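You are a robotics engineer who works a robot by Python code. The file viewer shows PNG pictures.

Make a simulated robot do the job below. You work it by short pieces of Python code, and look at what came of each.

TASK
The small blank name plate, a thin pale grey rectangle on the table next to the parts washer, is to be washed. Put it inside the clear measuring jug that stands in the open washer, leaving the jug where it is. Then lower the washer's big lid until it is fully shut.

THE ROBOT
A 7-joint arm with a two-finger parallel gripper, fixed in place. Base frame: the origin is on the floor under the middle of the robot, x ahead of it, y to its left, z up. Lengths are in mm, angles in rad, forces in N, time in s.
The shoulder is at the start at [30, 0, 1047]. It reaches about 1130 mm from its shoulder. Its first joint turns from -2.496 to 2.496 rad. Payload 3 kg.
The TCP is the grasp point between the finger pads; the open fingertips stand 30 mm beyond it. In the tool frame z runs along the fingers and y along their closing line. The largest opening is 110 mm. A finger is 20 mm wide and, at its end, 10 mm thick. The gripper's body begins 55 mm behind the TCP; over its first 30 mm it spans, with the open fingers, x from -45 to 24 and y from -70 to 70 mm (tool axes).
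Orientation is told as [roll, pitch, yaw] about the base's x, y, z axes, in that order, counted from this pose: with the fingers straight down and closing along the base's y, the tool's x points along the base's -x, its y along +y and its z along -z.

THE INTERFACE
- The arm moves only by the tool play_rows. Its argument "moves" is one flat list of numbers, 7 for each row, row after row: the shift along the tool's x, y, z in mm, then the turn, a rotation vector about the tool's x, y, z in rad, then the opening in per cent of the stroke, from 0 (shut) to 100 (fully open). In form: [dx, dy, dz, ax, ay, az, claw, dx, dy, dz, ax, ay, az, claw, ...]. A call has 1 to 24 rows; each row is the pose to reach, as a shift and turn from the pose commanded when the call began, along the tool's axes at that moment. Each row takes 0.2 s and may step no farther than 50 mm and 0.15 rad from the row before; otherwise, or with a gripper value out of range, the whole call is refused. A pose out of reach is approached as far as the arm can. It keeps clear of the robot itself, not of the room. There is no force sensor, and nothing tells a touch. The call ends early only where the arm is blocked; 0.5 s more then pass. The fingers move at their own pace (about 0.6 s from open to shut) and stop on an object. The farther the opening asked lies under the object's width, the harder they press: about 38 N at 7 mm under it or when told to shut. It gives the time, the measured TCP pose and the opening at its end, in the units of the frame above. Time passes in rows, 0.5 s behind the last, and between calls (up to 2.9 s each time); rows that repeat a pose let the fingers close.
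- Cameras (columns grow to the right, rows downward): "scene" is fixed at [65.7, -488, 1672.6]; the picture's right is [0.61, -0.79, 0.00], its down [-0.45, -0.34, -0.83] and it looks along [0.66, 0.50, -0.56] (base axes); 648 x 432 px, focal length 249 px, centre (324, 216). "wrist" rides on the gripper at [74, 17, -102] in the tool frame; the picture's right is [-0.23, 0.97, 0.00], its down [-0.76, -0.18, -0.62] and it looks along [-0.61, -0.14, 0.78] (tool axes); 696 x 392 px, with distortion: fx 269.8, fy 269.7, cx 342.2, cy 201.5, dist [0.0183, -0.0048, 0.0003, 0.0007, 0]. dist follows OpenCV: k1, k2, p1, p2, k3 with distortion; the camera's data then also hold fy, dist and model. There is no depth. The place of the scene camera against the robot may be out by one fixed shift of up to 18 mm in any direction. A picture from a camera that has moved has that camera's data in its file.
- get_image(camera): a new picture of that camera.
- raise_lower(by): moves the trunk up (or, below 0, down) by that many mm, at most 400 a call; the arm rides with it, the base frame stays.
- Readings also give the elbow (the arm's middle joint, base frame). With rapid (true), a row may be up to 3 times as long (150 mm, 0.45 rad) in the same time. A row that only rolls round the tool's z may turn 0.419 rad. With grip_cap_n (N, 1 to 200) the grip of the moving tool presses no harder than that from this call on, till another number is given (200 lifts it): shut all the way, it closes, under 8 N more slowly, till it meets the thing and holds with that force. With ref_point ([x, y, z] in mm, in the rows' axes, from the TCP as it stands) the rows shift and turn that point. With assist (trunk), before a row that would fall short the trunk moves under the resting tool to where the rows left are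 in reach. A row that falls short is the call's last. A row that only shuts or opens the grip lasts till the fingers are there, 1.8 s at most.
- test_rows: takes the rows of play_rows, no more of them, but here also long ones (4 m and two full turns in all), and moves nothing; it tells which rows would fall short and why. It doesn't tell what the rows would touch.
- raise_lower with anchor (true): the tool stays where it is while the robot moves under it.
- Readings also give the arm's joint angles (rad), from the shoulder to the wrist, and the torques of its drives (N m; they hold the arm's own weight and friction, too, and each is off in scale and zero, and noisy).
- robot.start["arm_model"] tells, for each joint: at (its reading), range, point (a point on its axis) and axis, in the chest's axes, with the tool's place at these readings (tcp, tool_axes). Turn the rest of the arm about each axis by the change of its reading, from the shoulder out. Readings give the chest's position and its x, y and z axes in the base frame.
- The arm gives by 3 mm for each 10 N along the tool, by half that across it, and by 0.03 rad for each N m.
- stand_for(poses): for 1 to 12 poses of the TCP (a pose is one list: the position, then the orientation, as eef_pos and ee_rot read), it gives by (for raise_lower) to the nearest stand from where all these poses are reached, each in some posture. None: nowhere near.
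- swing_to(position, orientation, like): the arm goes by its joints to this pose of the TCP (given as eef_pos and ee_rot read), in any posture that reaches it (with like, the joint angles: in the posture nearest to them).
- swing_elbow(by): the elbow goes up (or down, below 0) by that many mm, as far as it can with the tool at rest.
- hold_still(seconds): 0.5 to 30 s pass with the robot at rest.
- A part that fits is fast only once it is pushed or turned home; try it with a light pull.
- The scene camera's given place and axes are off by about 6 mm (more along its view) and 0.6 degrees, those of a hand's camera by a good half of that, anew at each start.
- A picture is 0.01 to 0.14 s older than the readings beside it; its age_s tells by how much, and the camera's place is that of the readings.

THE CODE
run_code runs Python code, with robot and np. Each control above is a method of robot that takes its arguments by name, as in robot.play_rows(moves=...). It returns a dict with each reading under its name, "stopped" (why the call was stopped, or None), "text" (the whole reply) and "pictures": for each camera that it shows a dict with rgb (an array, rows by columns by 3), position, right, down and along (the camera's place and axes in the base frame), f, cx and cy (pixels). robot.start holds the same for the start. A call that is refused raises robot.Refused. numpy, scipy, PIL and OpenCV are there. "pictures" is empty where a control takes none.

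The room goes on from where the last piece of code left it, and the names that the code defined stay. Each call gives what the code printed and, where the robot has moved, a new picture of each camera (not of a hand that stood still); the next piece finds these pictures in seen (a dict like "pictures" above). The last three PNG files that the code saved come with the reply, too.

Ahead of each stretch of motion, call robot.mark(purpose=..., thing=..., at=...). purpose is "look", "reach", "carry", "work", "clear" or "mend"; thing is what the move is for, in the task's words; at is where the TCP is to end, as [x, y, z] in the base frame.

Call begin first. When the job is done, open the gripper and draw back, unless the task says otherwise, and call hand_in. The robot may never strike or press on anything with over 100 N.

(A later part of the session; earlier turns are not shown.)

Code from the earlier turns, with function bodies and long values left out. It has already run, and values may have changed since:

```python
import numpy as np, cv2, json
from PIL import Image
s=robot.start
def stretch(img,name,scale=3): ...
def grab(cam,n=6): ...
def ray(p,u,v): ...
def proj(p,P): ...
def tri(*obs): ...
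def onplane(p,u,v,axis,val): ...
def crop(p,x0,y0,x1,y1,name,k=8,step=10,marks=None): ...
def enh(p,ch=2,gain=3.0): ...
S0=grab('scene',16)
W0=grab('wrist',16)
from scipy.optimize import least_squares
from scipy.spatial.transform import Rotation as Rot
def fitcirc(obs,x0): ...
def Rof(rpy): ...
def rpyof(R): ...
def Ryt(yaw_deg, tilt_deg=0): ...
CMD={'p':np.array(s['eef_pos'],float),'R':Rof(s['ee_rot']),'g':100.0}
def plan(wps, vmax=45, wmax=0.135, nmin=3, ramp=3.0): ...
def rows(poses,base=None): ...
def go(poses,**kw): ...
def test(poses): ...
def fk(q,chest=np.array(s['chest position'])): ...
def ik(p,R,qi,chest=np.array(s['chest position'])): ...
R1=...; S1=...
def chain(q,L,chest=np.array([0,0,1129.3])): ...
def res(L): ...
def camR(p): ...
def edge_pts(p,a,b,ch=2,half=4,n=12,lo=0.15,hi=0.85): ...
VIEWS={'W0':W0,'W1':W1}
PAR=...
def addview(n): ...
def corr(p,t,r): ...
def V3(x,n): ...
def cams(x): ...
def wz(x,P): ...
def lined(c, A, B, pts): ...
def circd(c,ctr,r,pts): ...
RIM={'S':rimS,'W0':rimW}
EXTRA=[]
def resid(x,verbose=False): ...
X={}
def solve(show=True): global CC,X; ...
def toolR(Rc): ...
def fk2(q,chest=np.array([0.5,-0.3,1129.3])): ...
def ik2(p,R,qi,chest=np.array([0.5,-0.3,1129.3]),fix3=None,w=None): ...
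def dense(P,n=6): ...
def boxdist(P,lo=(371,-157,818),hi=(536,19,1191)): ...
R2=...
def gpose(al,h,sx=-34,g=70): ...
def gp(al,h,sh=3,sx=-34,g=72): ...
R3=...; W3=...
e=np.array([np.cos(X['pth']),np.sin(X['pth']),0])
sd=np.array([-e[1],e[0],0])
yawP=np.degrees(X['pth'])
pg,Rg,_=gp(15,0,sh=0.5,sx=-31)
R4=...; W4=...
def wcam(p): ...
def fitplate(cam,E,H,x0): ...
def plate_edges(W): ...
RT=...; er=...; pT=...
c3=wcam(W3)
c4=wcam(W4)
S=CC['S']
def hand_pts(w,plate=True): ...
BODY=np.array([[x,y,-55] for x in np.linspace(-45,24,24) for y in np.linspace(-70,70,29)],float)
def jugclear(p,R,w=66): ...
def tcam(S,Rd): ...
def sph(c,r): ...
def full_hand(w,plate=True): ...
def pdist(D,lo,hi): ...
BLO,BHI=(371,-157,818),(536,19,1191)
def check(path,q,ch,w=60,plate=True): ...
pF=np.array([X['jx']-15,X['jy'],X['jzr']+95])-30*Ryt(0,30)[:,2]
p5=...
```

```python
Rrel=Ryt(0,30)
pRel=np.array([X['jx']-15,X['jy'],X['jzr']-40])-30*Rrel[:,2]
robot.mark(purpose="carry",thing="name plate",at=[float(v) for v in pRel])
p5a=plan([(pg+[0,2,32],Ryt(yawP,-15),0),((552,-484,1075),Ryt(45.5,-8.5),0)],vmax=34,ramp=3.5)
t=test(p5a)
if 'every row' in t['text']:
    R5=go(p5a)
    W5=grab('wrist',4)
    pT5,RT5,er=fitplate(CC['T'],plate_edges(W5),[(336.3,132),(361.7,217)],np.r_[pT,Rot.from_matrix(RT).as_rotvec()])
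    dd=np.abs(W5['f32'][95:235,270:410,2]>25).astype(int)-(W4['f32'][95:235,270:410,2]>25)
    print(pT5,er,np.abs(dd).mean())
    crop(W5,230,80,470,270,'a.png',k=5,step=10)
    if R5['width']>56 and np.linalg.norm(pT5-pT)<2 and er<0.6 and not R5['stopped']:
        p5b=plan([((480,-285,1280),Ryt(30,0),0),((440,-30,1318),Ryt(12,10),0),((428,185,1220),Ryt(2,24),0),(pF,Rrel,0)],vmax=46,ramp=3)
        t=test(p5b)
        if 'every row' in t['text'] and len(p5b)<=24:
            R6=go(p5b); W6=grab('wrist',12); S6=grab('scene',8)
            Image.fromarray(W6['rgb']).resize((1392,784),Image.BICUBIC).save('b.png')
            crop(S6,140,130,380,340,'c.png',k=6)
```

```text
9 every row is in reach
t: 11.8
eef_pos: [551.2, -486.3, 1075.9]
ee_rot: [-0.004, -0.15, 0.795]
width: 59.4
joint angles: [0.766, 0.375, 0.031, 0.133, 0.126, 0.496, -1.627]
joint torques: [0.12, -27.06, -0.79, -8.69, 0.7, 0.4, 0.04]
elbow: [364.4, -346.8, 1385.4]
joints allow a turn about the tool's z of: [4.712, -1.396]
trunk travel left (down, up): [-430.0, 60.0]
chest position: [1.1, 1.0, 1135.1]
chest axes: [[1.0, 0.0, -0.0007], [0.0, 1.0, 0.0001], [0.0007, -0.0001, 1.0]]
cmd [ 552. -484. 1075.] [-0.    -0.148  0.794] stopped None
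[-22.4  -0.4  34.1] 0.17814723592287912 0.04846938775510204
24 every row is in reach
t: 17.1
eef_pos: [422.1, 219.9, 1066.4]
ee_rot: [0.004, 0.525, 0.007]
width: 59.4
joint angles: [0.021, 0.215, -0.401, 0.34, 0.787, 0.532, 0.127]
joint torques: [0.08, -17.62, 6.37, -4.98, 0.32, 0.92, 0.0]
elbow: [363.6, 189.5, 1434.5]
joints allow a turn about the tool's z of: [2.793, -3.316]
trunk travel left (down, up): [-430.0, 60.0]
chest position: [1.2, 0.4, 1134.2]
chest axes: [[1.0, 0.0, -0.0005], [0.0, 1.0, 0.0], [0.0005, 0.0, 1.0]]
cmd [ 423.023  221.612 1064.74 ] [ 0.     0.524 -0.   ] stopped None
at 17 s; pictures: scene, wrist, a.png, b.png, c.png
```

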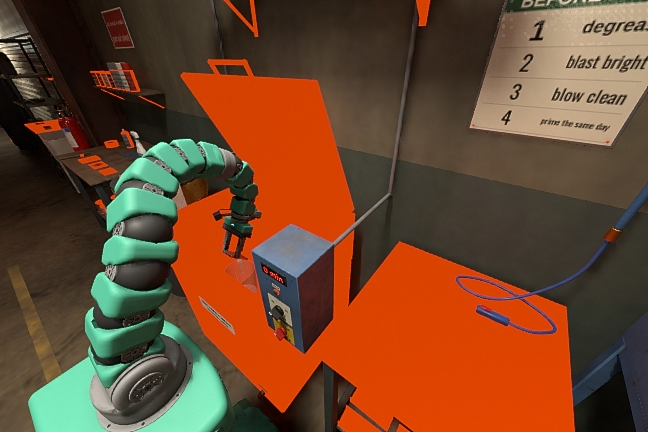

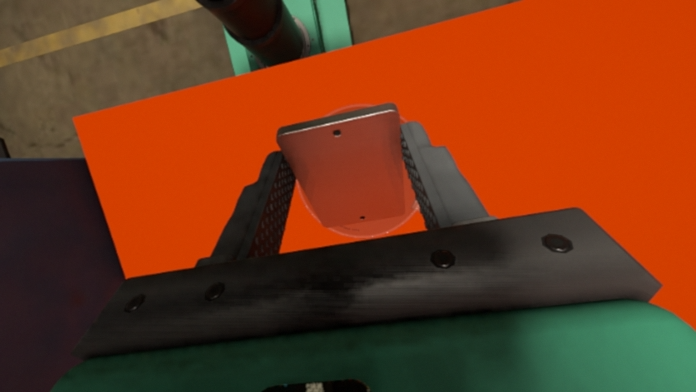

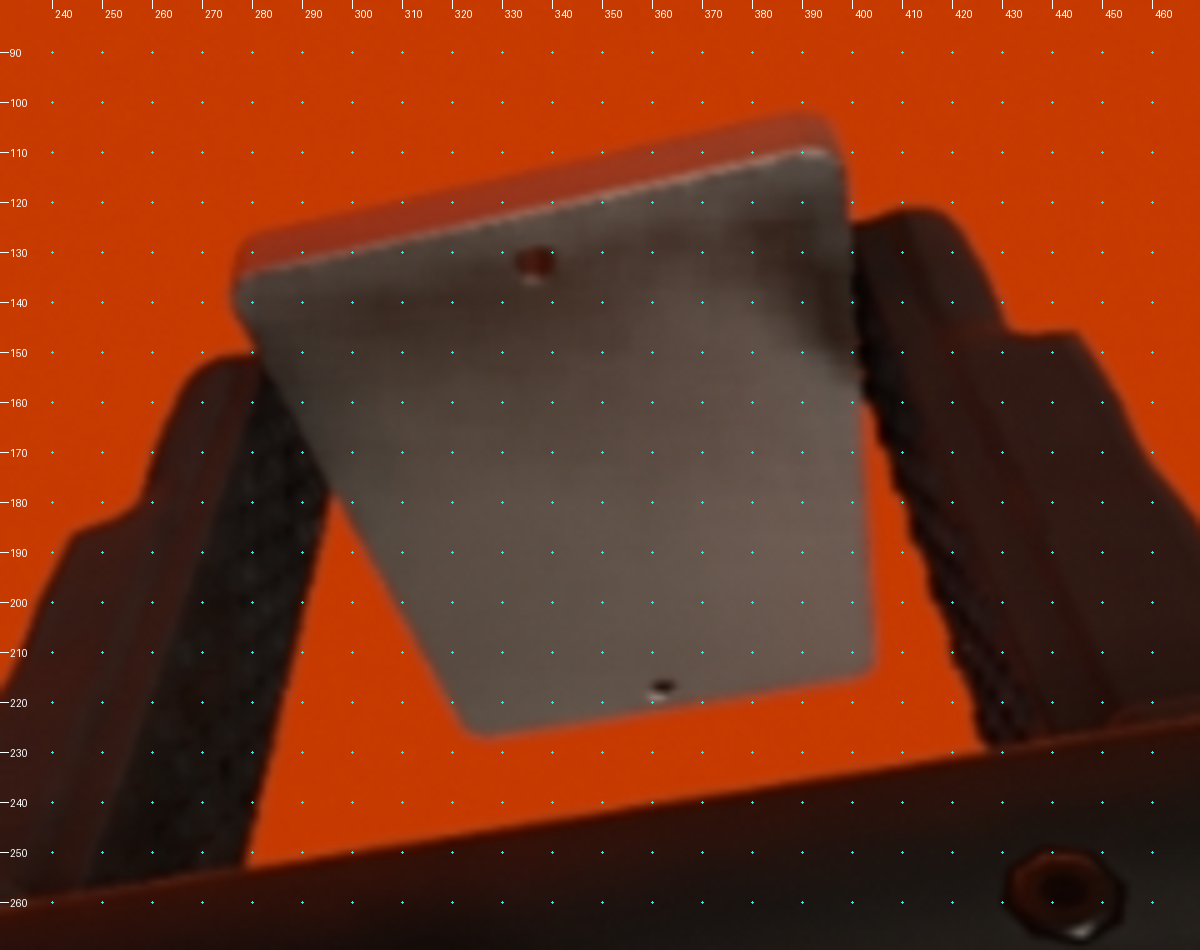

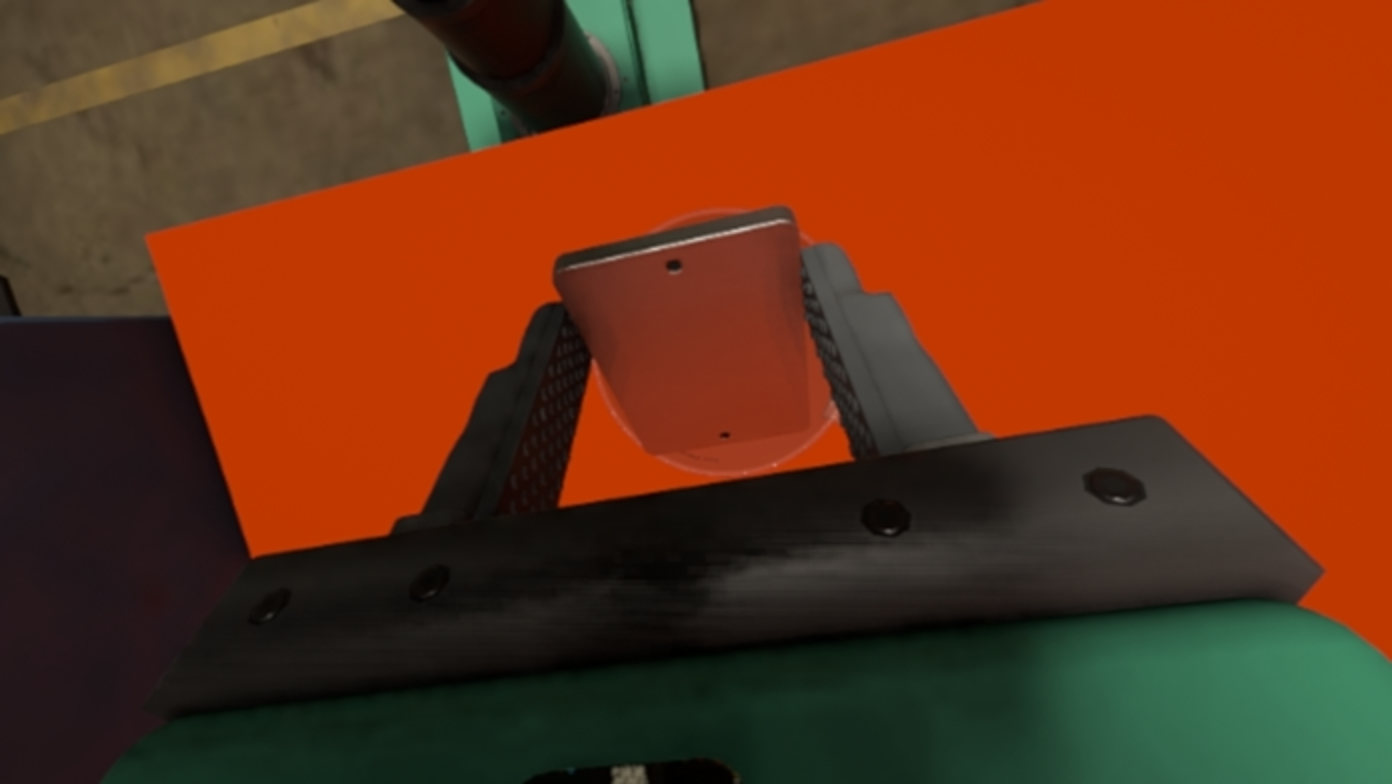

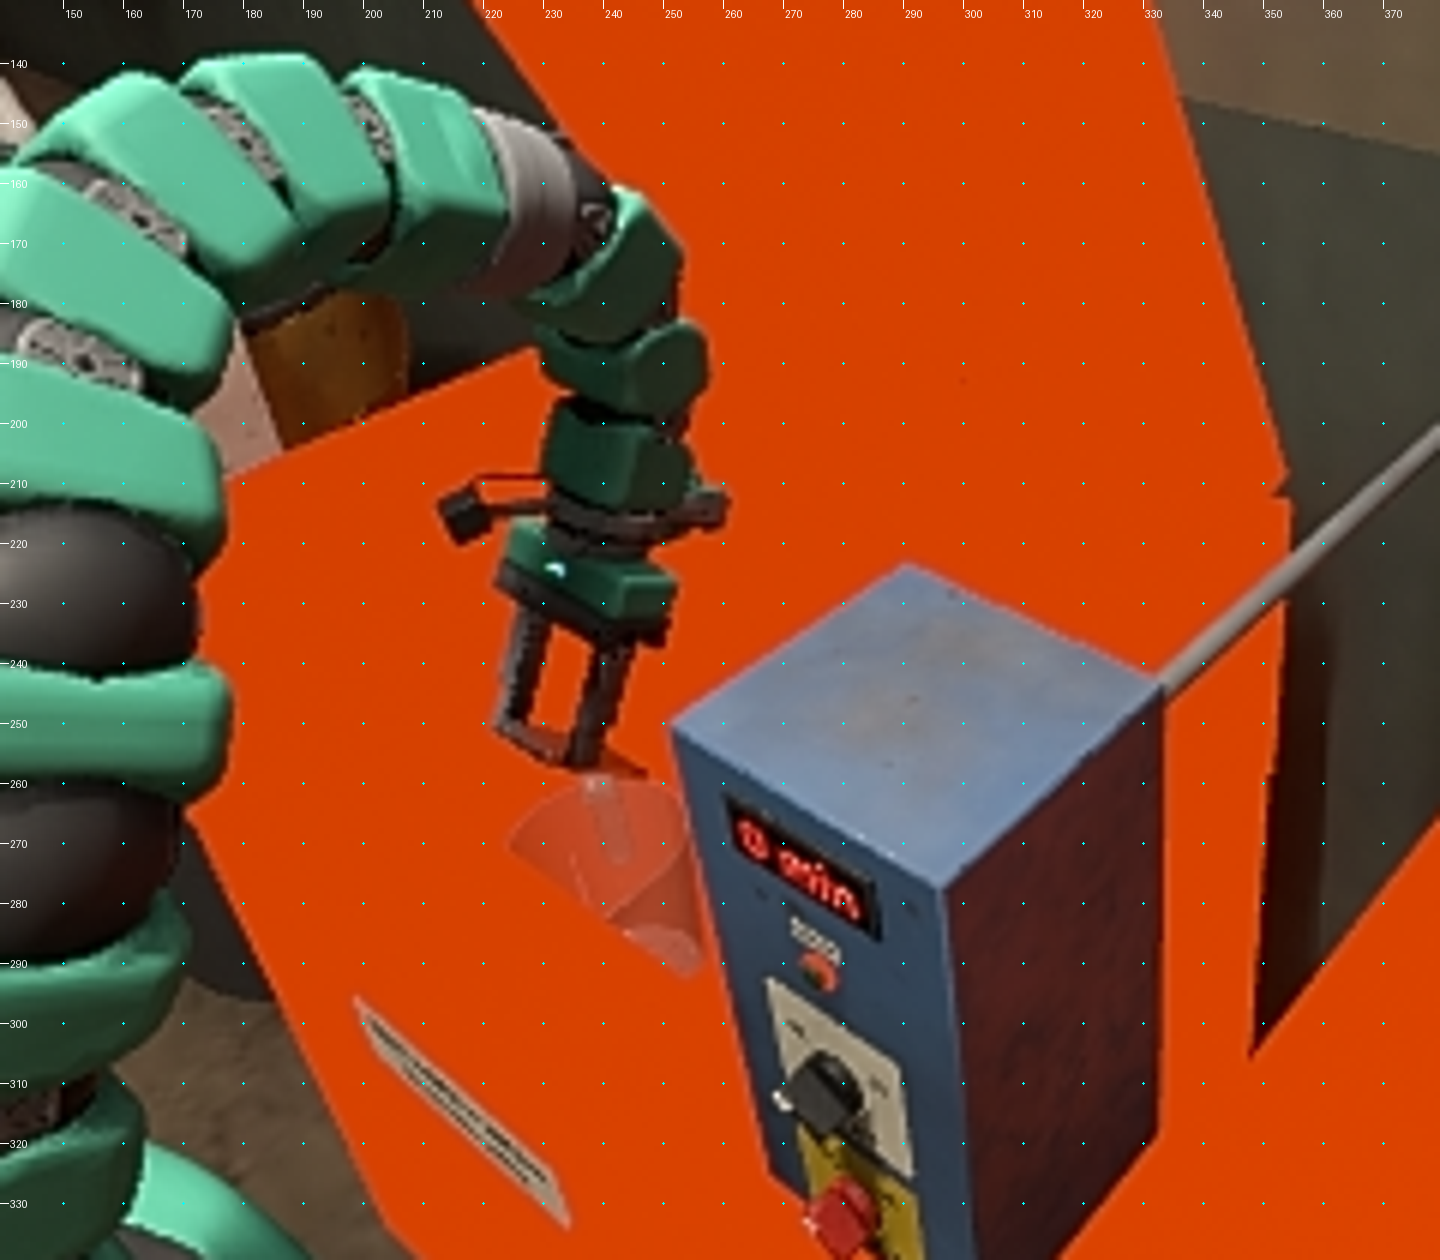

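```python
a=np.linspace(0,2*np.pi,40); c6=wcam(W6)
U=proj(c6,np.c_[X['jx']+X['jrr']*np.cos(a),X['jy']+X['jrr']*np.sin(a),np.full_like(a,X['jzr'])])
crop(enh(W6,2,3.0),270,90,450,250,'a.png',k=8,step=5,marks=U)
crop(W6,0,90,160,290,'b.png',k=6,step=10)
```

```text
at 17 s; pictures: a.png, b.png
```

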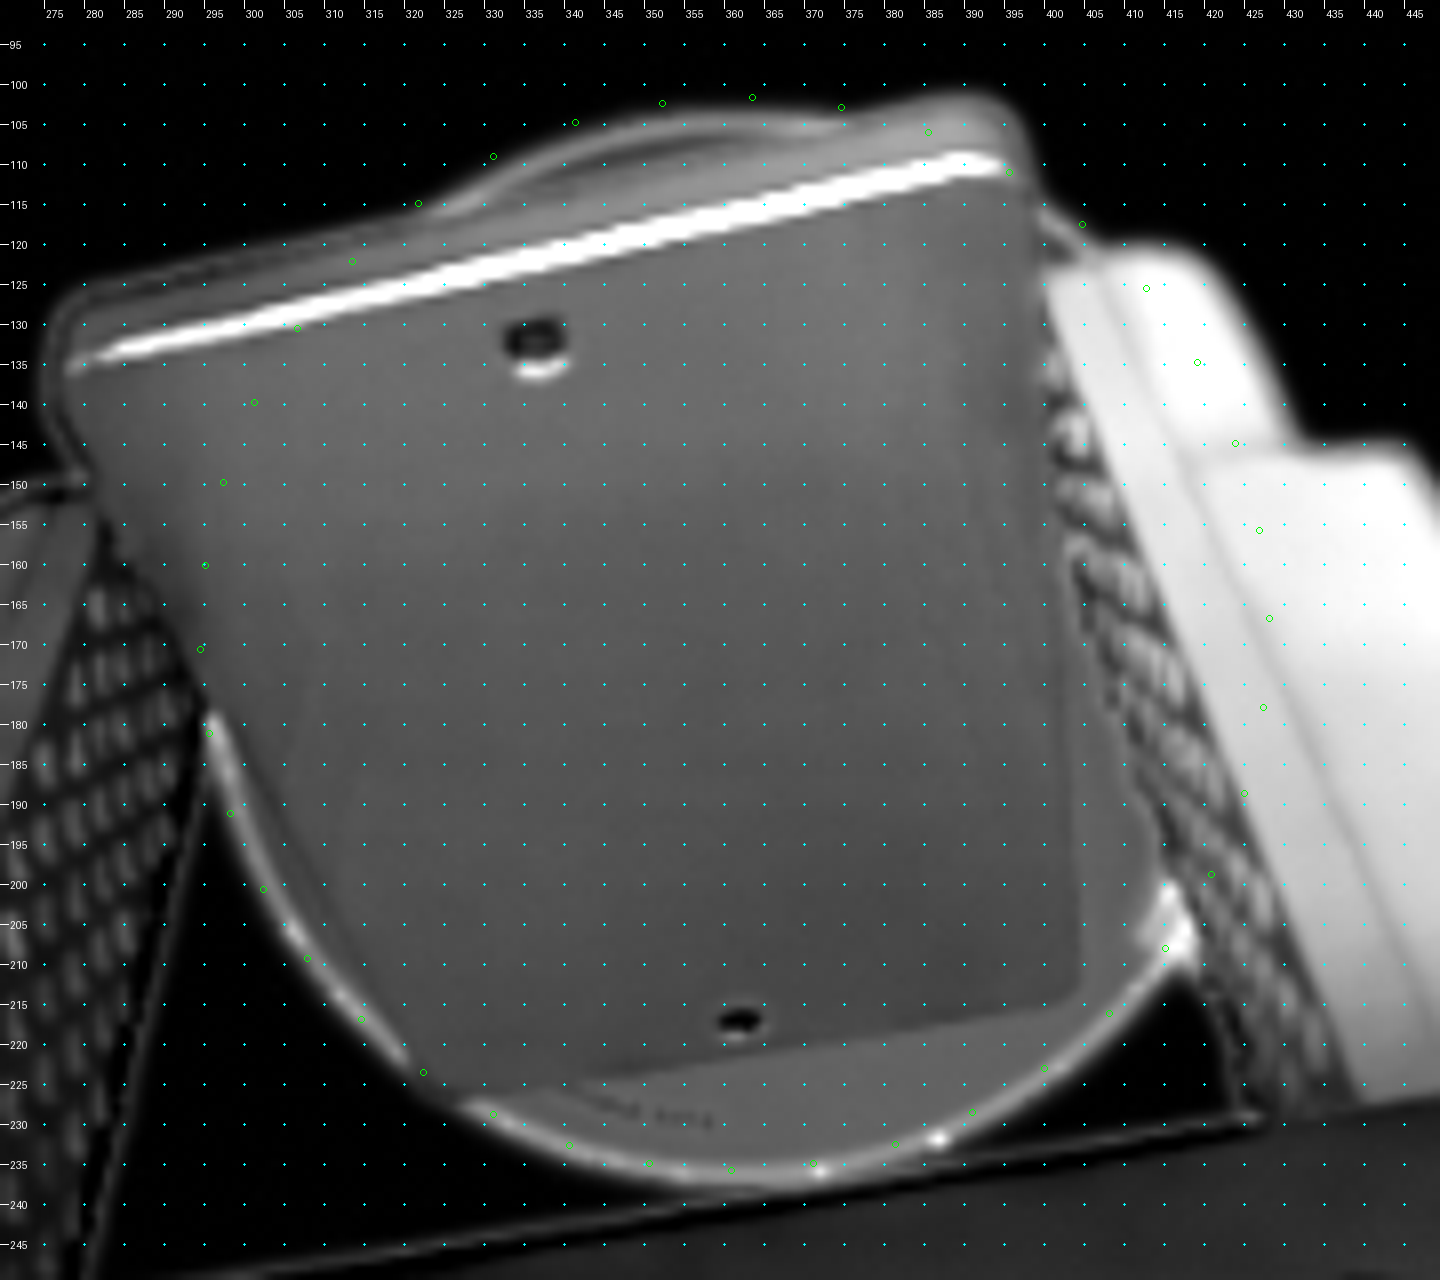

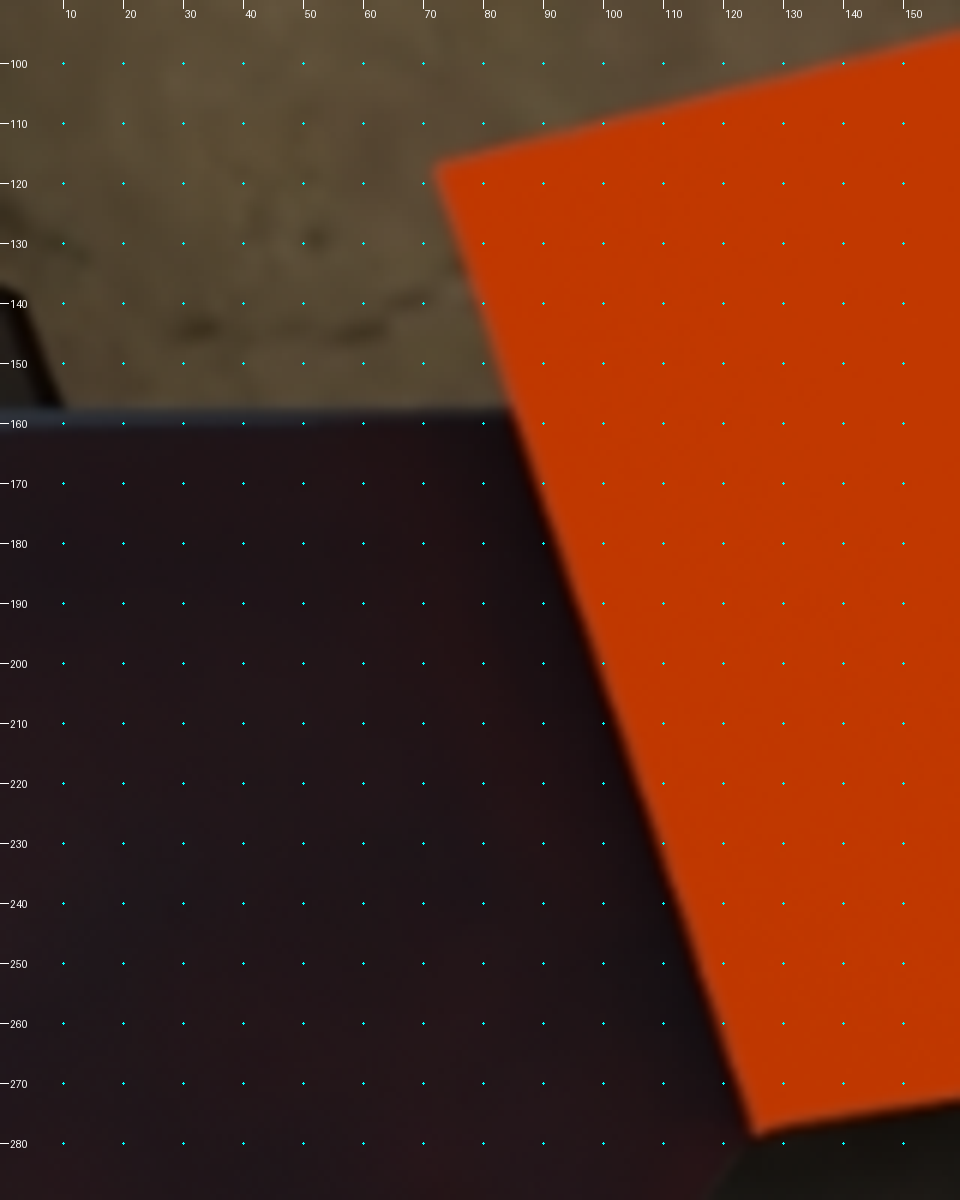

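```python
VIEWS['W6']=W6; addview('W6')
RIM['W6']=[(296.3,180),(298,186),(301.7,197),(306,206),(312,214),(319,221),(329,228),(340,233.3),(355,236.2),(372,235.8),(386.8,232),(401,223),(411.5,213),(401.5,117.7),(370,105.3),(360,104.5),(350,105.7),(340,108.5),(330,113.7)]
def E(p,a,b,n=8,half=3): return edge_pts(p,a,b,ch=0,half=half,n=n,lo=0.08,hi=0.92)
WE={'W6front':E(W6,(72,117),(230,76)),'W6front2':E(W6,(360,44),(520,1)),'W6right':E(W6,(72,117),(125,278)),
    'Sleft':E(S1,(205,196),(250,177.3)),'SFLv':E(S0,(160,243),(203,333)),'SBRv':E(S0,(353,232),(347.8,300)),'W0BRv':E(W0,(390.5,183),(402,231)),
    'lidL':E(S1,(180,76),(232,150)),'lidR':E(S1,(317.5,82),(353.5,206)),'lidTop':np.vstack([E(S1,(184,71.7),(212,73.3),n=4),E(S1,(256,75.8),(315,79.2),n=6)])}
PAR.update({'xf':(338,None),'yr':(20,None),'yl':(768,None),'zt':(1000,None),'xb':(970,None),
 'lth':(1.13,None),'lx':(970,15),'lz':(1005,15),'lL':(640,None),'lt':(25,10),'ldy':(0,3),
 'hy':(0,5),'hw':(100,None),'hu':(700,None),'hv':(12,6)})
def lidP(x,u,v,y,th=None):
    th=x['lth'] if th is None else th
    return wz(x,[x['lx']-u*np.cos(th)+v*np.sin(th),y,x['lz']+u*np.sin(th)+v*np.cos(th)])
def f_wash(x,C):
    o={}; P=lambda a,b,c:wz(x,[x[a],x[b],x[c] if isinstance(c,str) else c]); k=0.6
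    o['w6f']=lined(C['W6'],P('xf','yr','zt'),P('xf','yl','zt'),np.vstack([WE['W6front'],WE['W6front2']]))/1.0
    o['w6r']=lined(C['W6'],P('xf','yr','zt'),P('xb','yr','zt'),WE['W6right'])/k
    o['sl']=lined(C['S'],P('xf','yl','zt'),P('xb','yl','zt'),WE['Sleft'])/k
    o['sflv']=lined(C['S'],P('xf','yl','zt'),P('xf','yl',0),WE['SFLv'])/1.5
    o['sbrv']=lined(C['S'],P('xb','yr','zt'),P('xb','yr',0),WE['SBRv'])/1.5
    o['w0brv']=lined(C['W0'],P('xb','yr','zt'),P('xb','yr',0),WE['W0BRv'])/1.5
    o['wc']=(proj(C['S'],[P('xf','yl','zt'),P('xb','yr','zt')])-[(149.7,221.3),(354.7,212.4)]).ravel()/0.6
    yl=x['yl']+x['ldy']; yr=x['yr']-x['ldy']; ym=(yl+yr)/2+x['hy']
    o['lidL']=lined(C['S'],lidP(x,0,0,yl),lidP(x,x['lL'],0,yl),WE['lidL'])/k
    o['lidR']=lined(C['S'],lidP(x,0,x['lt'],yr),lidP(x,x['lL'],x['lt'],yr),WE['lidR'])/k
    o['lidT']=lined(C['S'],lidP(x,x['lL'],x['lt'],yl),lidP(x,x['lL'],x['lt'],yr),WE['lidTop'])/k
    o['lidC']=(proj(C['S'],[lidP(x,x['lL'],0,yl),lidP(x,x['lL'],x['lt'],yl),lidP(x,0,x['lt'],yr),lidP(x,0,0,yl)])-[(179.3,75),(182.6,71.4),(354.2,208.2),(250,175.3)]).ravel()/0.7
    o['hand']=(proj(C['S'],[lidP(x,x['hu'],x['hv'],ym+x['hw']),lidP(x,x['hu'],x['hv'],ym-x['hw'])])-[(209.6,61.4),(243.9,61.9)]).ravel()/0.6
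    o['post']=np.r_[lined(C['S'],lidP(x,x['hu'],x['hv'],ym+x['hw']),lidP(x,0,x['hv'],ym+x['hw']),[(214.3,70)]),lined(C['S'],lidP(x,x['hu'],x['hv'],ym-x['hw']),lidP(x,0,x['hv'],ym-x['hw']),[(249.2,73)])]/0.5
    o['hvmid']=np.array([(x['hv']-x['lt']/2)/5])
    return o
EXTRA[:]=[f_wash]
solve()
ym=(X['yl']+X['yr'])/2+X['hy']
print('handle open',lidP(X,X['hu'],X['hv'],ym),'closed',lidP(X,X['hu'],X['hv'],ym,0),np.degrees(X['lth']))
crop(S1,235,160,275,190,'a.png',k=20,step=5); crop(S1,335,190,375,235,'b.png',k=20,step=5)
```

```text
prior rms 0.60 max 1.91; fing rms 0.38 max 0.67; box rms 0.49 max 0.86; plW1 rms 0.17 max 0.54; plW0 rms 0.81 max 2.09; plS rms 0.38 max 0.94; plW2 rms 0.20 max 0.61; plW3 rms 0.22 max 0.50; holes rms 0.58 max 1.04; rimS rms 0.95 max 3.01; rimW0 rms 0.43 max 0.84; rimW6 rms 0.38 max 0.79; botS rms 0.44 max 0.61; botW0 rms 0.44 max 1.08; w6f rms 0.04 max 0.10; w6r rms 0.21 max 0.44; sl rms 0.10 max 0.17; sflv rms 0.14 max 0.23; sbrv rms 0.30 max 0.42; w0brv rms 0.32 max 0.40; wc rms 0.46 max 0.83; lidL rms 0.21 max 0.33; lidR rms 0.12 max 0.24; lidT rms 0.31 max 0.57; lidC rms 0.48 max 0.76; hand rms 0.20 max 0.34; post rms 0.24 max 0.33; hvmid rms 0.02 max 0.02; 
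wt0=-0.4401±0.38  wt1=1.922±0.68  wt2=5.726±1.4  wr0=-0.005507±0.0022  wr1=-0.0004103±0.0022  wr2=7.232e-05±0.0018  st0=-2.761±2.7  st1=2.788±2.9  st2=4.918±2.3  sr0=0.008535±0.0027  sr1=-0.0006577±0.0026  sr2=0.01405±0.0017  bx0=372.0±0.94  bx1=538.0±1.6  by0=-158.1±1.1  by1=19.3±0.89  bz0=817.3±3.5  bz1=1187.8±2.4  psi=0.001684±0.0024  px=598.8±0.82  py=-506.1±0.71  pz=863.3±1.5  pth=0.8697±0.0032  pL=90.3±0.46  pW=60.6±0.34  ph=39.1±0.25  jx=424.5±0.89  jy=222.1±0.81  jzr=942.3±2.4  jrr=58.9±0.47  jzb=799.3±3.1  jrb=49.5±0.62  fz=29.9±0.93  fx=9.683±0.17  fy=0.4799±0.47  xf=340.3±0.95  yr=21.6±1.7  yl=776.5±4.7  zt=998.1±2.2  xb=980.6±4.3  lth=1.136±0.0052  lx=950.2±3.9  lz=1014.4±4.2  lL=632.5±4.5  lt=25.1±2.3  ldy=-0.7193±1.9  hy=-0.1372±4  hw=99.2±1.9  hu=684.2±4.8  hv=12.5±2.7
handle open [ 672.5  399.4 1640.1] closed [ 265.4  398.7 1026.8] 65.06640532835226
at 17 s; pictures: a.png, b.png
```

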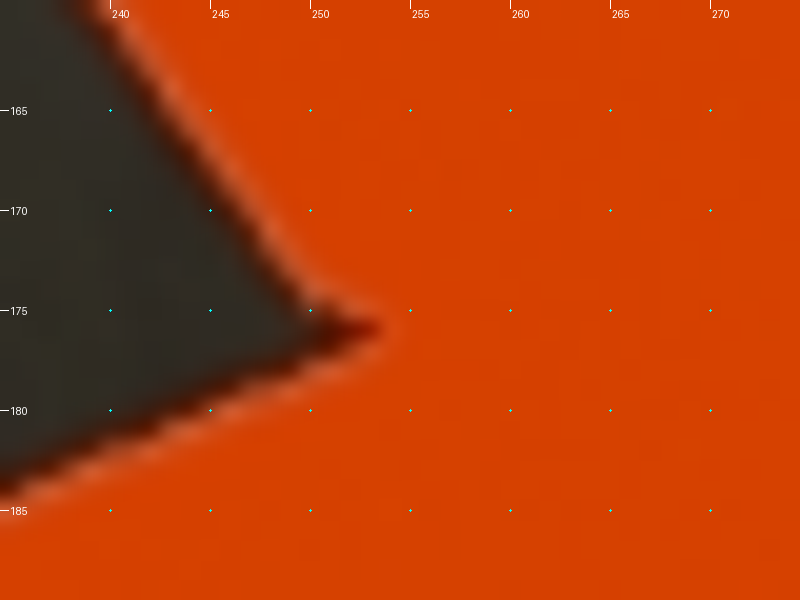

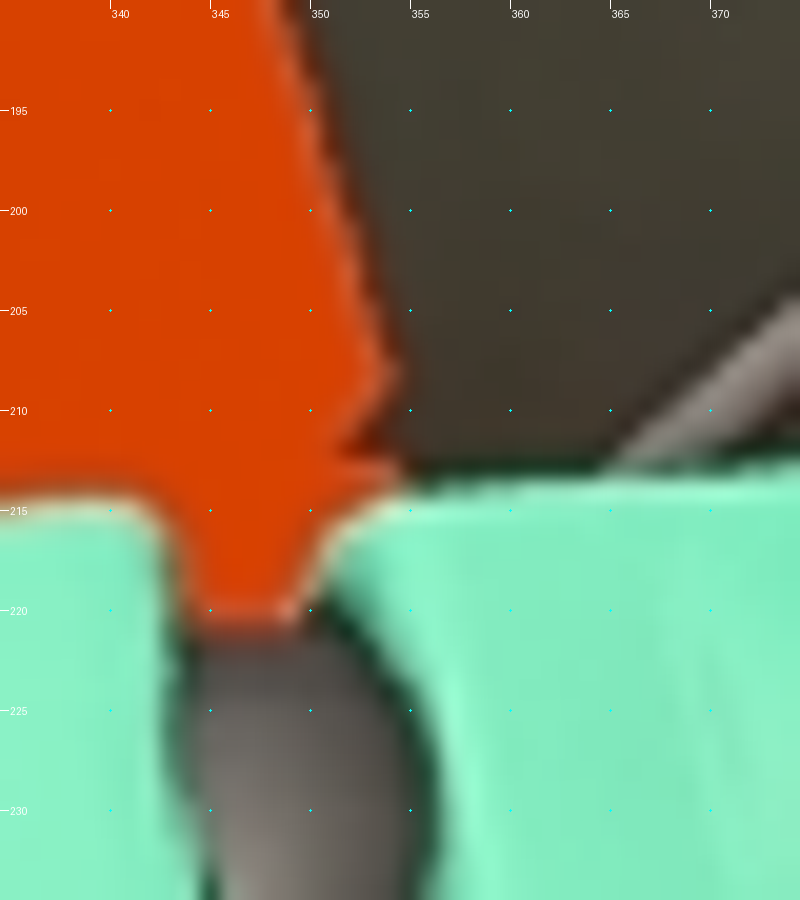

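```python
pRel=np.array([X['jx']-15,X['jy'],X['jzr']-40])-30*Rrel[:,2]
print(pRel,np.array(jugclear(pRel,Rrel)))
pRelC=pRel+[0.5,0.8,-0.7]
p6=plan([(pRelC+[0,0,80],Rrel,0),(pRelC,Rrel,0)],vmax=20,ramp=3)
t=test(p6)
if 'every row' in t['text']:
    robot.mark(purpose="carry",thing="name plate",at=[float(v) for v in pRel])
    R7=go(p6); W7=grab('wrist',10); S7=grab('scene',8)
    c7=wcam(W7)
    U=proj(c7,np.c_[X['jx']+X['jrr']*np.cos(a),X['jy']+X['jrr']*np.sin(a),np.full_like(a,X['jzr'])])
    crop(W7,180,0,540,280,'a.png',k=4,step=10,marks=U)
    crop(S7,200,220,290,310,'b.png',k=10,step=10)
    print(np.array(jugclear(np.array(R7['eef_pos']),Rof(R7['ee_rot']))))
```

```text
[424.5 222.1 928.3] [ 6.6  5.5 12.4 48.7]
10 every row is in reach
t: 19.5
eef_pos: [423.4, 221.6, 926.6]
ee_rot: [0.004, 0.523, 0.005]
width: 59.4
joint angles: [0.007, 0.309, -0.408, 0.349, 0.771, 0.429, 0.12]
joint torques: [0.2, -19.32, 4.45, -3.43, 0.28, 0.81, -0.03]
elbow: [407.9, 191.9, 1331.3]
joints allow a turn about the tool's z of: [2.793, -3.142]
trunk travel left (down, up): [-430.0, 60.0]
chest position: [1.3, 0.5, 1134.2]
chest axes: [[1.0, 0.0, -0.0006], [0.0, 1.0, -0.0001], [0.0006, 0.0001, 1.0]]
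cmd [424.994 222.854 927.563] [0.    0.524 0.   ] stopped None
[ 7.1  4.9 10.5 47. ]
at 20 s; pictures: scene, wrist, a.png, b.png
```

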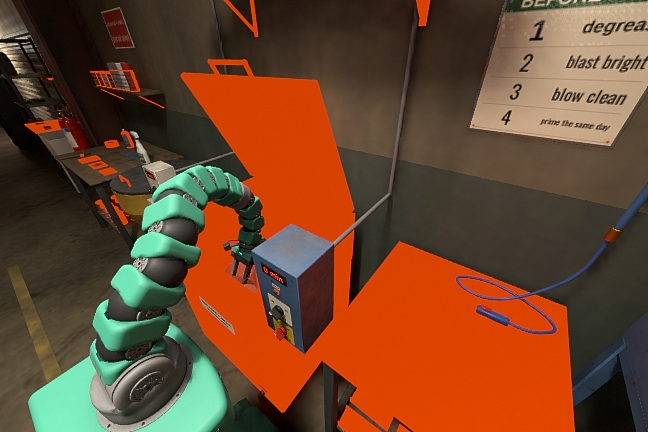

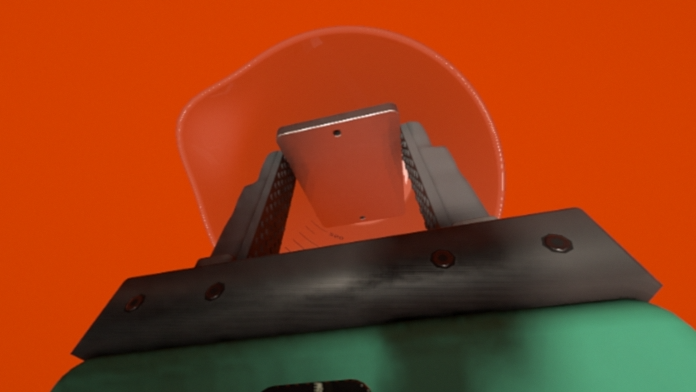

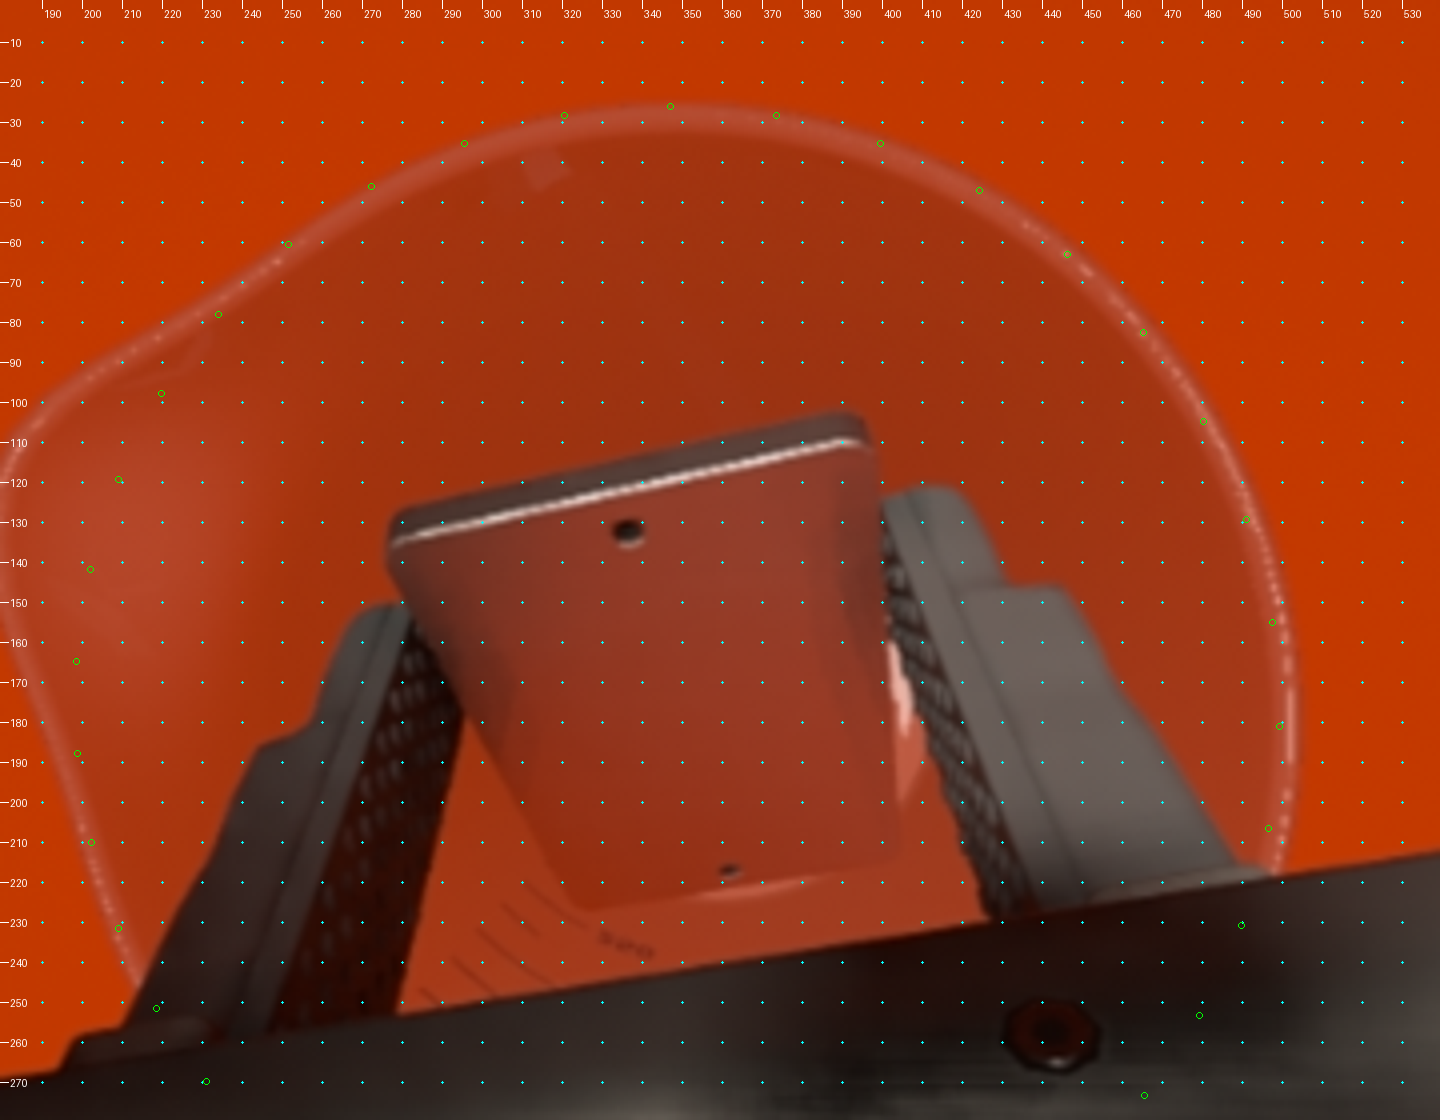

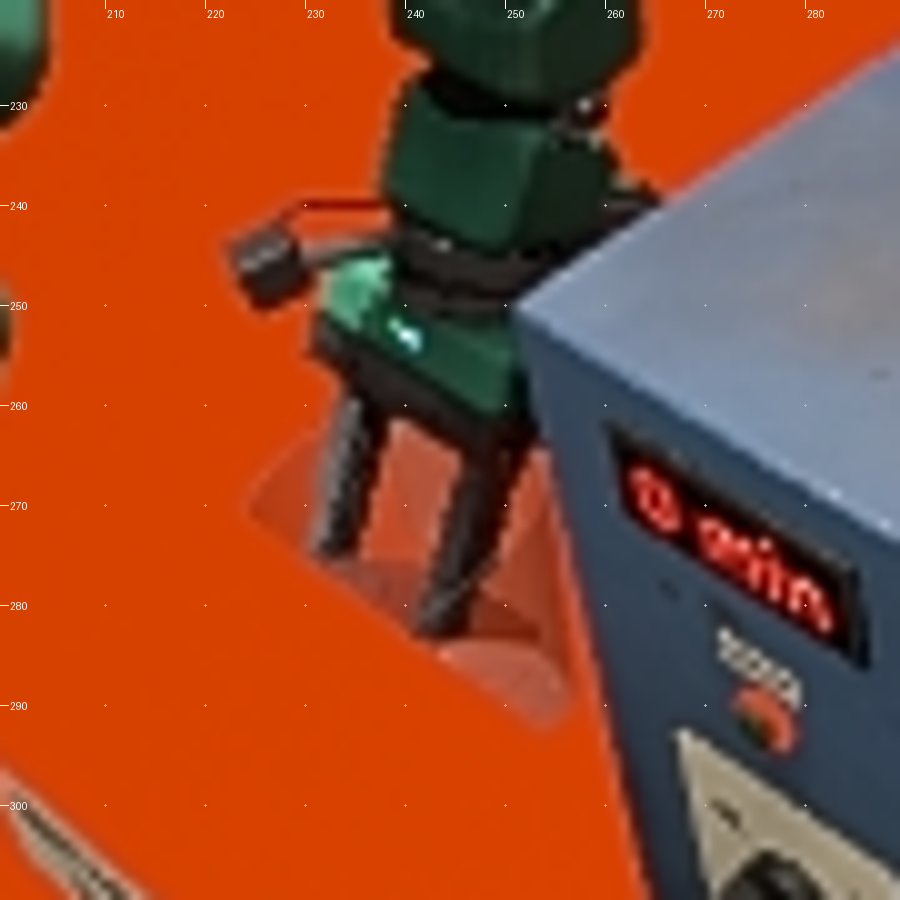

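```python
robot.mark(purpose="clear",thing="name plate",at=[float(v) for v in pRel+[0,0,130]])
R8=go([(CMD['p'],CMD['R'],60)])
W8=grab('wrist',6)
crop(W8,180,0,540,280,'a.png',k=4,step=10,marks=U)
```

```text
t: 20.3
eef_pos: [425.3, 221.6, 927.1]
ee_rot: [0.001, 0.525, -0.002]
width: 66.1
joint angles: [0.007, 0.309, -0.407, 0.349, 0.773, 0.429, 0.126]
joint torques: [0.48, -18.4, 4.03, -2.32, 0.22, 0.47, 0.0]
elbow: [412.0, 190.7, 1335.6]
joints allow a turn about the tool's z of: [2.793, -3.142]
trunk travel left (down, up): [-430.0, 60.0]
chest position: [1.3, 0.4, 1134.2]
chest axes: [[1.0, 0.0, -0.0006], [0.0, 1.0, 0.0], [0.0006, 0.0, 1.0]]
cmd [424.994 222.854 927.563] [0.    0.524 0.   ] stopped None
at 20 s; pictures: scene, wrist, a.png
```

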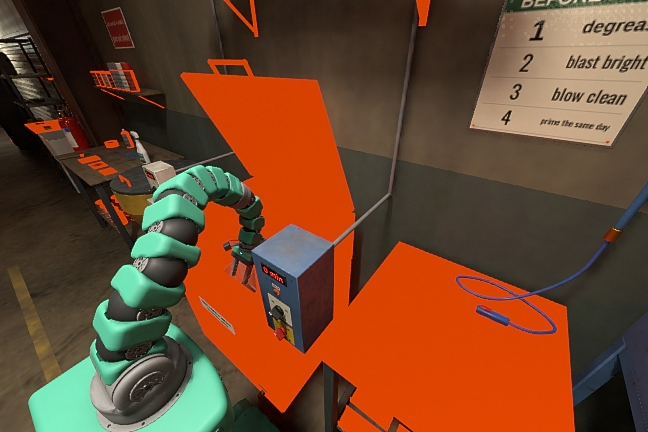

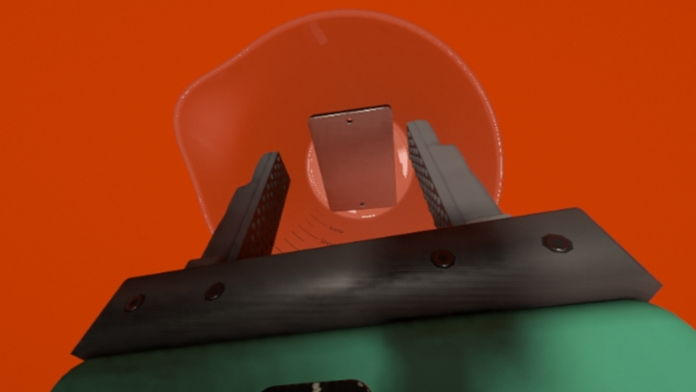

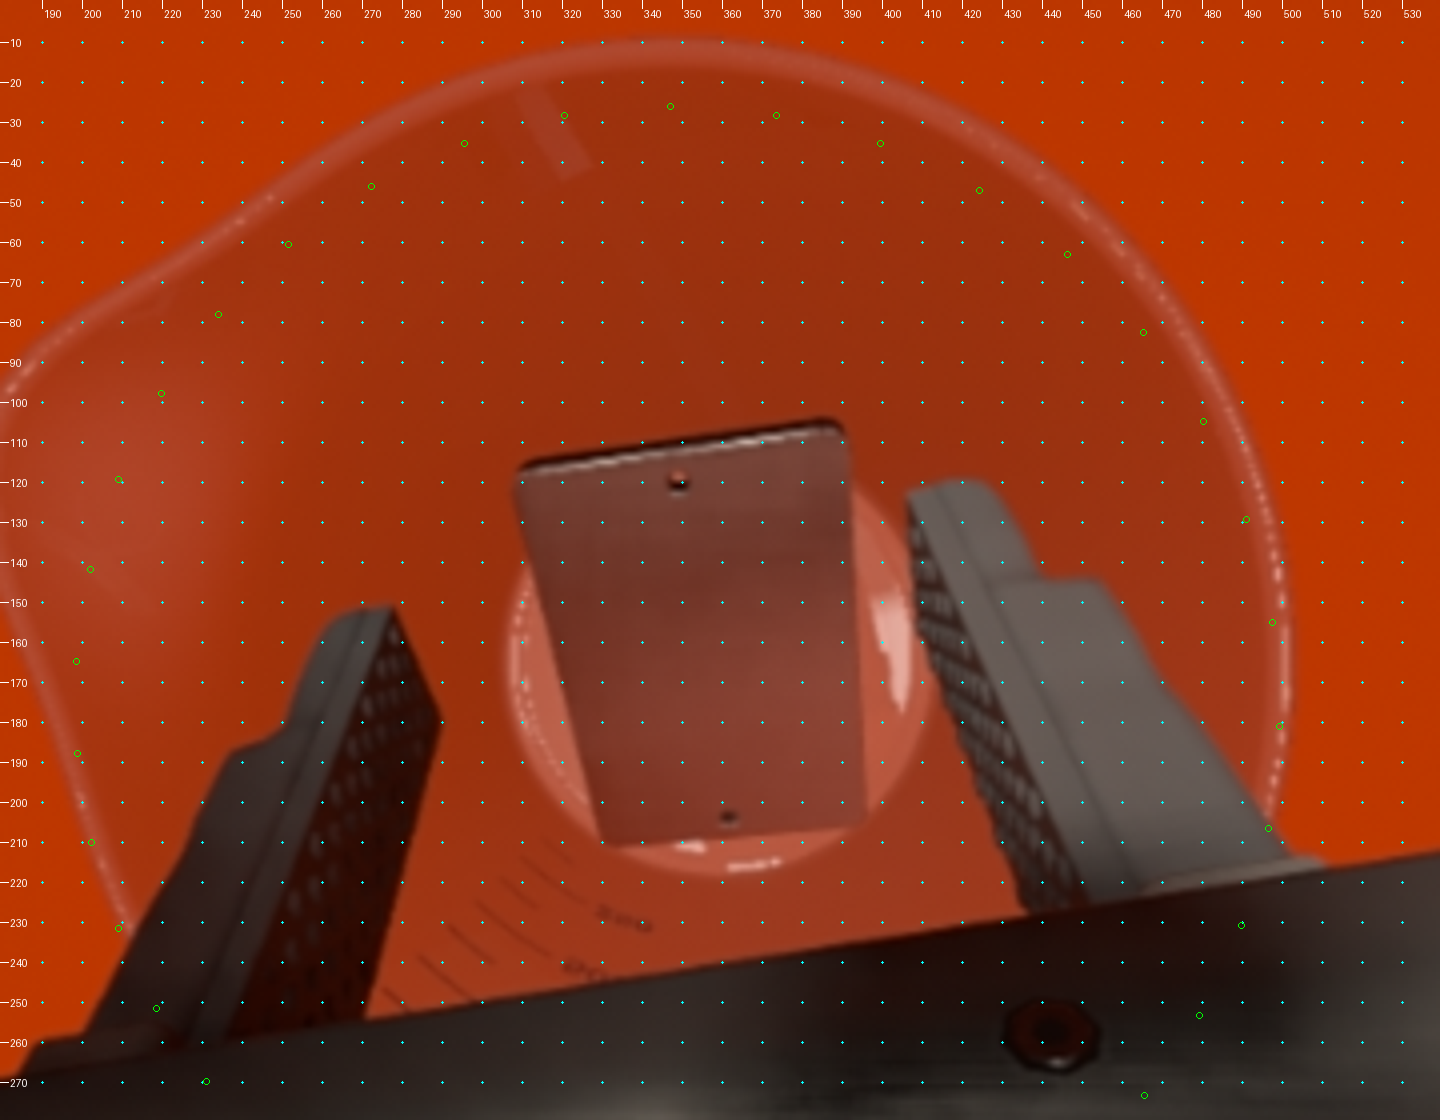

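```python
c8=wcam(W8); print(c7['position'],c8['position'])
rim7=[(270,49),(300,35.5),(350,28.5),(400,37),(440,59),(470,89),(492,130),(502,180),(499,213),(202,210),(211,238)]
rim8=[(270,33.5),(300,20),(350,12),(400,21.5),(440,43),(470,73),(492,113),(501,165),(497,203),(200,195),(210,226)]
bot8=[(305.5,163),(310,143),(311,188),(322,204),(340,215),(362,219),(385,213),(402,200),(411,181),(394,122),(404,133)]
def fc(c,L,z): 
    r=least_squares(lambda x:np.array([np.linalg.norm(onplane(c,u,v,2,z)[:2]-x[:2])-x[2] for u,v in L]),[424,222,55]); return r.x,np.std(r.fun)
print('rim before',fc(c7,rim7,X['jzr']),'after',fc(c8,rim8,X['jzr']),'bottom',fc(c8,bot8,X['jzb']+3))
E8=[('e-',np.array([(315,117.3),(345,112.6),(380,107.3)])),('s+',np.array([(392,118),(394,160),(396,200)])),('e+',np.array([(390,206),(362,208.6),(335,211)])),('s-',np.array([(327.5,203),(318,162),(308.5,125)]))]
pW_,RW_,er=fitplate(c8,E8,[(349,120),(361.7,203.7)],np.r_[420,222,830,Rot.from_matrix(Ryt(0,30)@RT).as_rotvec()])
print(pW_,np.degrees(np.arcsin(RW_[2,0])),er,[pW_+RW_[:,0]*k*45 for k in(-1,1)])
HX,HZ=X['lx']+X['lt']*np.sin(X['lth']),X['lz']+X['lt']*np.cos(X['lth']); print('hinge',HX,HZ)
hop=lidP(X,X['hu'],X['hv'],ym); HR=np.hypot(hop[0]-HX,hop[2]-HZ); A0=np.arctan2(hop[2]-HZ,HX-hop[0]); print(hop,HR,np.degrees(A0))
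def Rh(pitch,yaw=0,up=1):
    # fingers along +x, pitched down by pitch; closing line in the x-z plane; then swung about the closing line by yaw
    z=np.array([np.cos(np.radians(pitch)),0,-np.sin(np.radians(pitch))]); y=up*np.array([np.sin(np.radians(pitch)),0,np.cos(np.radians(pitch))])
    R=np.c_[np.cross(y,z),y,z]; return R@Rot.from_rotvec([0,up*np.radians(yaw),0]).as_matrix()
def arc(a): return np.array([HX-HR*np.cos(a),hop[1],HZ+HR*np.sin(a)])
q8=np.array(R8['joint angles']); ch8=np.array(R8['chest position'])
for up in (1,-1):
  for p0,p1,yw in ((0,0,0),(0,30,0),(0,30,15),(10,45,0),(-10,20,15)):
    q=np.array([-0.5,0.15,0,0.1,0,0.2,0]); o=[]
    for f in np.linspace(0,1,6):
        q,er=ik2(arc(A0*(1-f)-0.018*f),Rh(p0+(p1-p0)*f,yw,up),q,ch8); o.append(f'{np.round(q,2).tolist()} {er:.0f}')
    print(up,p0,p1,yw,o[0],o[2],o[5])
```

```text
[ 413.9  237.1 1047. ] [ 414.9  237.1 1048.3]
rim before (array([425.6, 222.3,  59.4]), np.float64(0.17706072488920283)) after (array([421.1, 222.7,  59.8]), np.float64(0.08195027963301407)) bottom (array([420.8, 223.2,  48.9]), np.float64(0.3359919798792585))
[419.8 222.7 827.5] -29.470366271884725 0.21871878416398205 [array([380.8, 225.9, 849.7]), array([458.9, 219.5, 805.4])]
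hinge 973.009737063067 1024.9410888569853
[ 672.5  399.4 1640.1] 684.631057662316 63.95986893931203
1 0 0 0 [-0.92, 0.45, 0.05, -0.25, -0.86, 0.44, 1.82] 0 [-2.07, 0.57, 0.63, -0.3, -0.94, 0.52, 1.98] 96 [-2.46, 0.65, 0.63, 0.01, -1.05, 0.51, 3.0] 215
1 0 30 0 [-0.92, 0.45, 0.05, -0.25, -0.86, 0.44, 1.82] 0 [-2.13, 0.52, 0.63, -0.3, -0.93, 0.55, 1.85] 69 [-2.42, 0.53, 0.63, 0.05, -1.02, 0.5, 3.0] 189
1 0 30 15 [0.03, 0.14, -0.38, 0.14, -0.11, 0.17, 2.35] 0 [-0.75, -0.03, -0.55, 0.48, 0.17, 0.07, 2.57] 0 [-1.51, 0.24, -0.14, 0.65, 1.24, -0.3, 1.98] 1
1 10 45 0 [-0.82, 0.39, -0.01, -0.17, -0.83, 0.48, 1.93] 0 [-2.17, 0.48, 0.63, -0.3, -0.93, 0.59, 1.76] 40 [-2.16, 0.3, 0.63, 0.18, -1.33, 0.46, 3.0] 170
1 -10 20 15 [-1.05, 0.13, 0.22, 0.26, 0.97, -0.19, 0.08] 0 [-1.29, -0.01, 0.28, 0.55, 0.88, -0.47, 0.51] 0 [-1.58, 0.27, -0.05, 0.64, 1.28, -0.41, 1.93] 0
-1 0 0 0 [-0.24, 0.21, -0.31, 0.09, -0.69, 0.31, -0.53] 0 [-0.78, 0.01, -0.63, 0.44, -0.44, 0.2, 0.17] 0 [-1.33, 0.36, -0.63, 0.51, -0.6, 0.36, 1.34] 0
-1 0 30 0 [-0.24, 0.21, -0.31, 0.09, -0.69, 0.31, -0.53] 0 [-0.76, 0.01, -0.51, 0.41, -0.32, 0.23, -0.13] 0 [-1.35, 0.24, -0.63, 0.56, -0.07, 0.13, 0.65] 0
-1 0 30 15 [-0.26, 0.15, -0.25, 0.19, -0.48, 0.15, -0.66] 0 [-0.79, -0.02, -0.51, 0.48, -0.16, 0.08, -0.3] 0 [-1.51, 0.24, -0.14, 0.65, -1.91, 0.3, 1.98] 1
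-1 10 45 0 [-0.44, 0.26, -0.2, 0.02, -0.67, 0.4, -0.81] 0 [-0.78, 0.03, -0.37, 0.38, -0.32, 0.29, -0.31] 0 [-1.28, 0.2, -0.5, 0.57, 0.11, 0.09, 0.2] 0
-1 -10 20 15 [0.07, 0.11, -0.44, 0.18, -0.54, 0.1, -0.29] 0 [-0.83, -0.02, -0.63, 0.51, -0.76, 0.04, 0.47] 0 [-1.58, 0.27, -0.05, 0.64, -1.86, 0.41, 1.93] 0
at 20 s; pictures: none, as the robot has not moved
```

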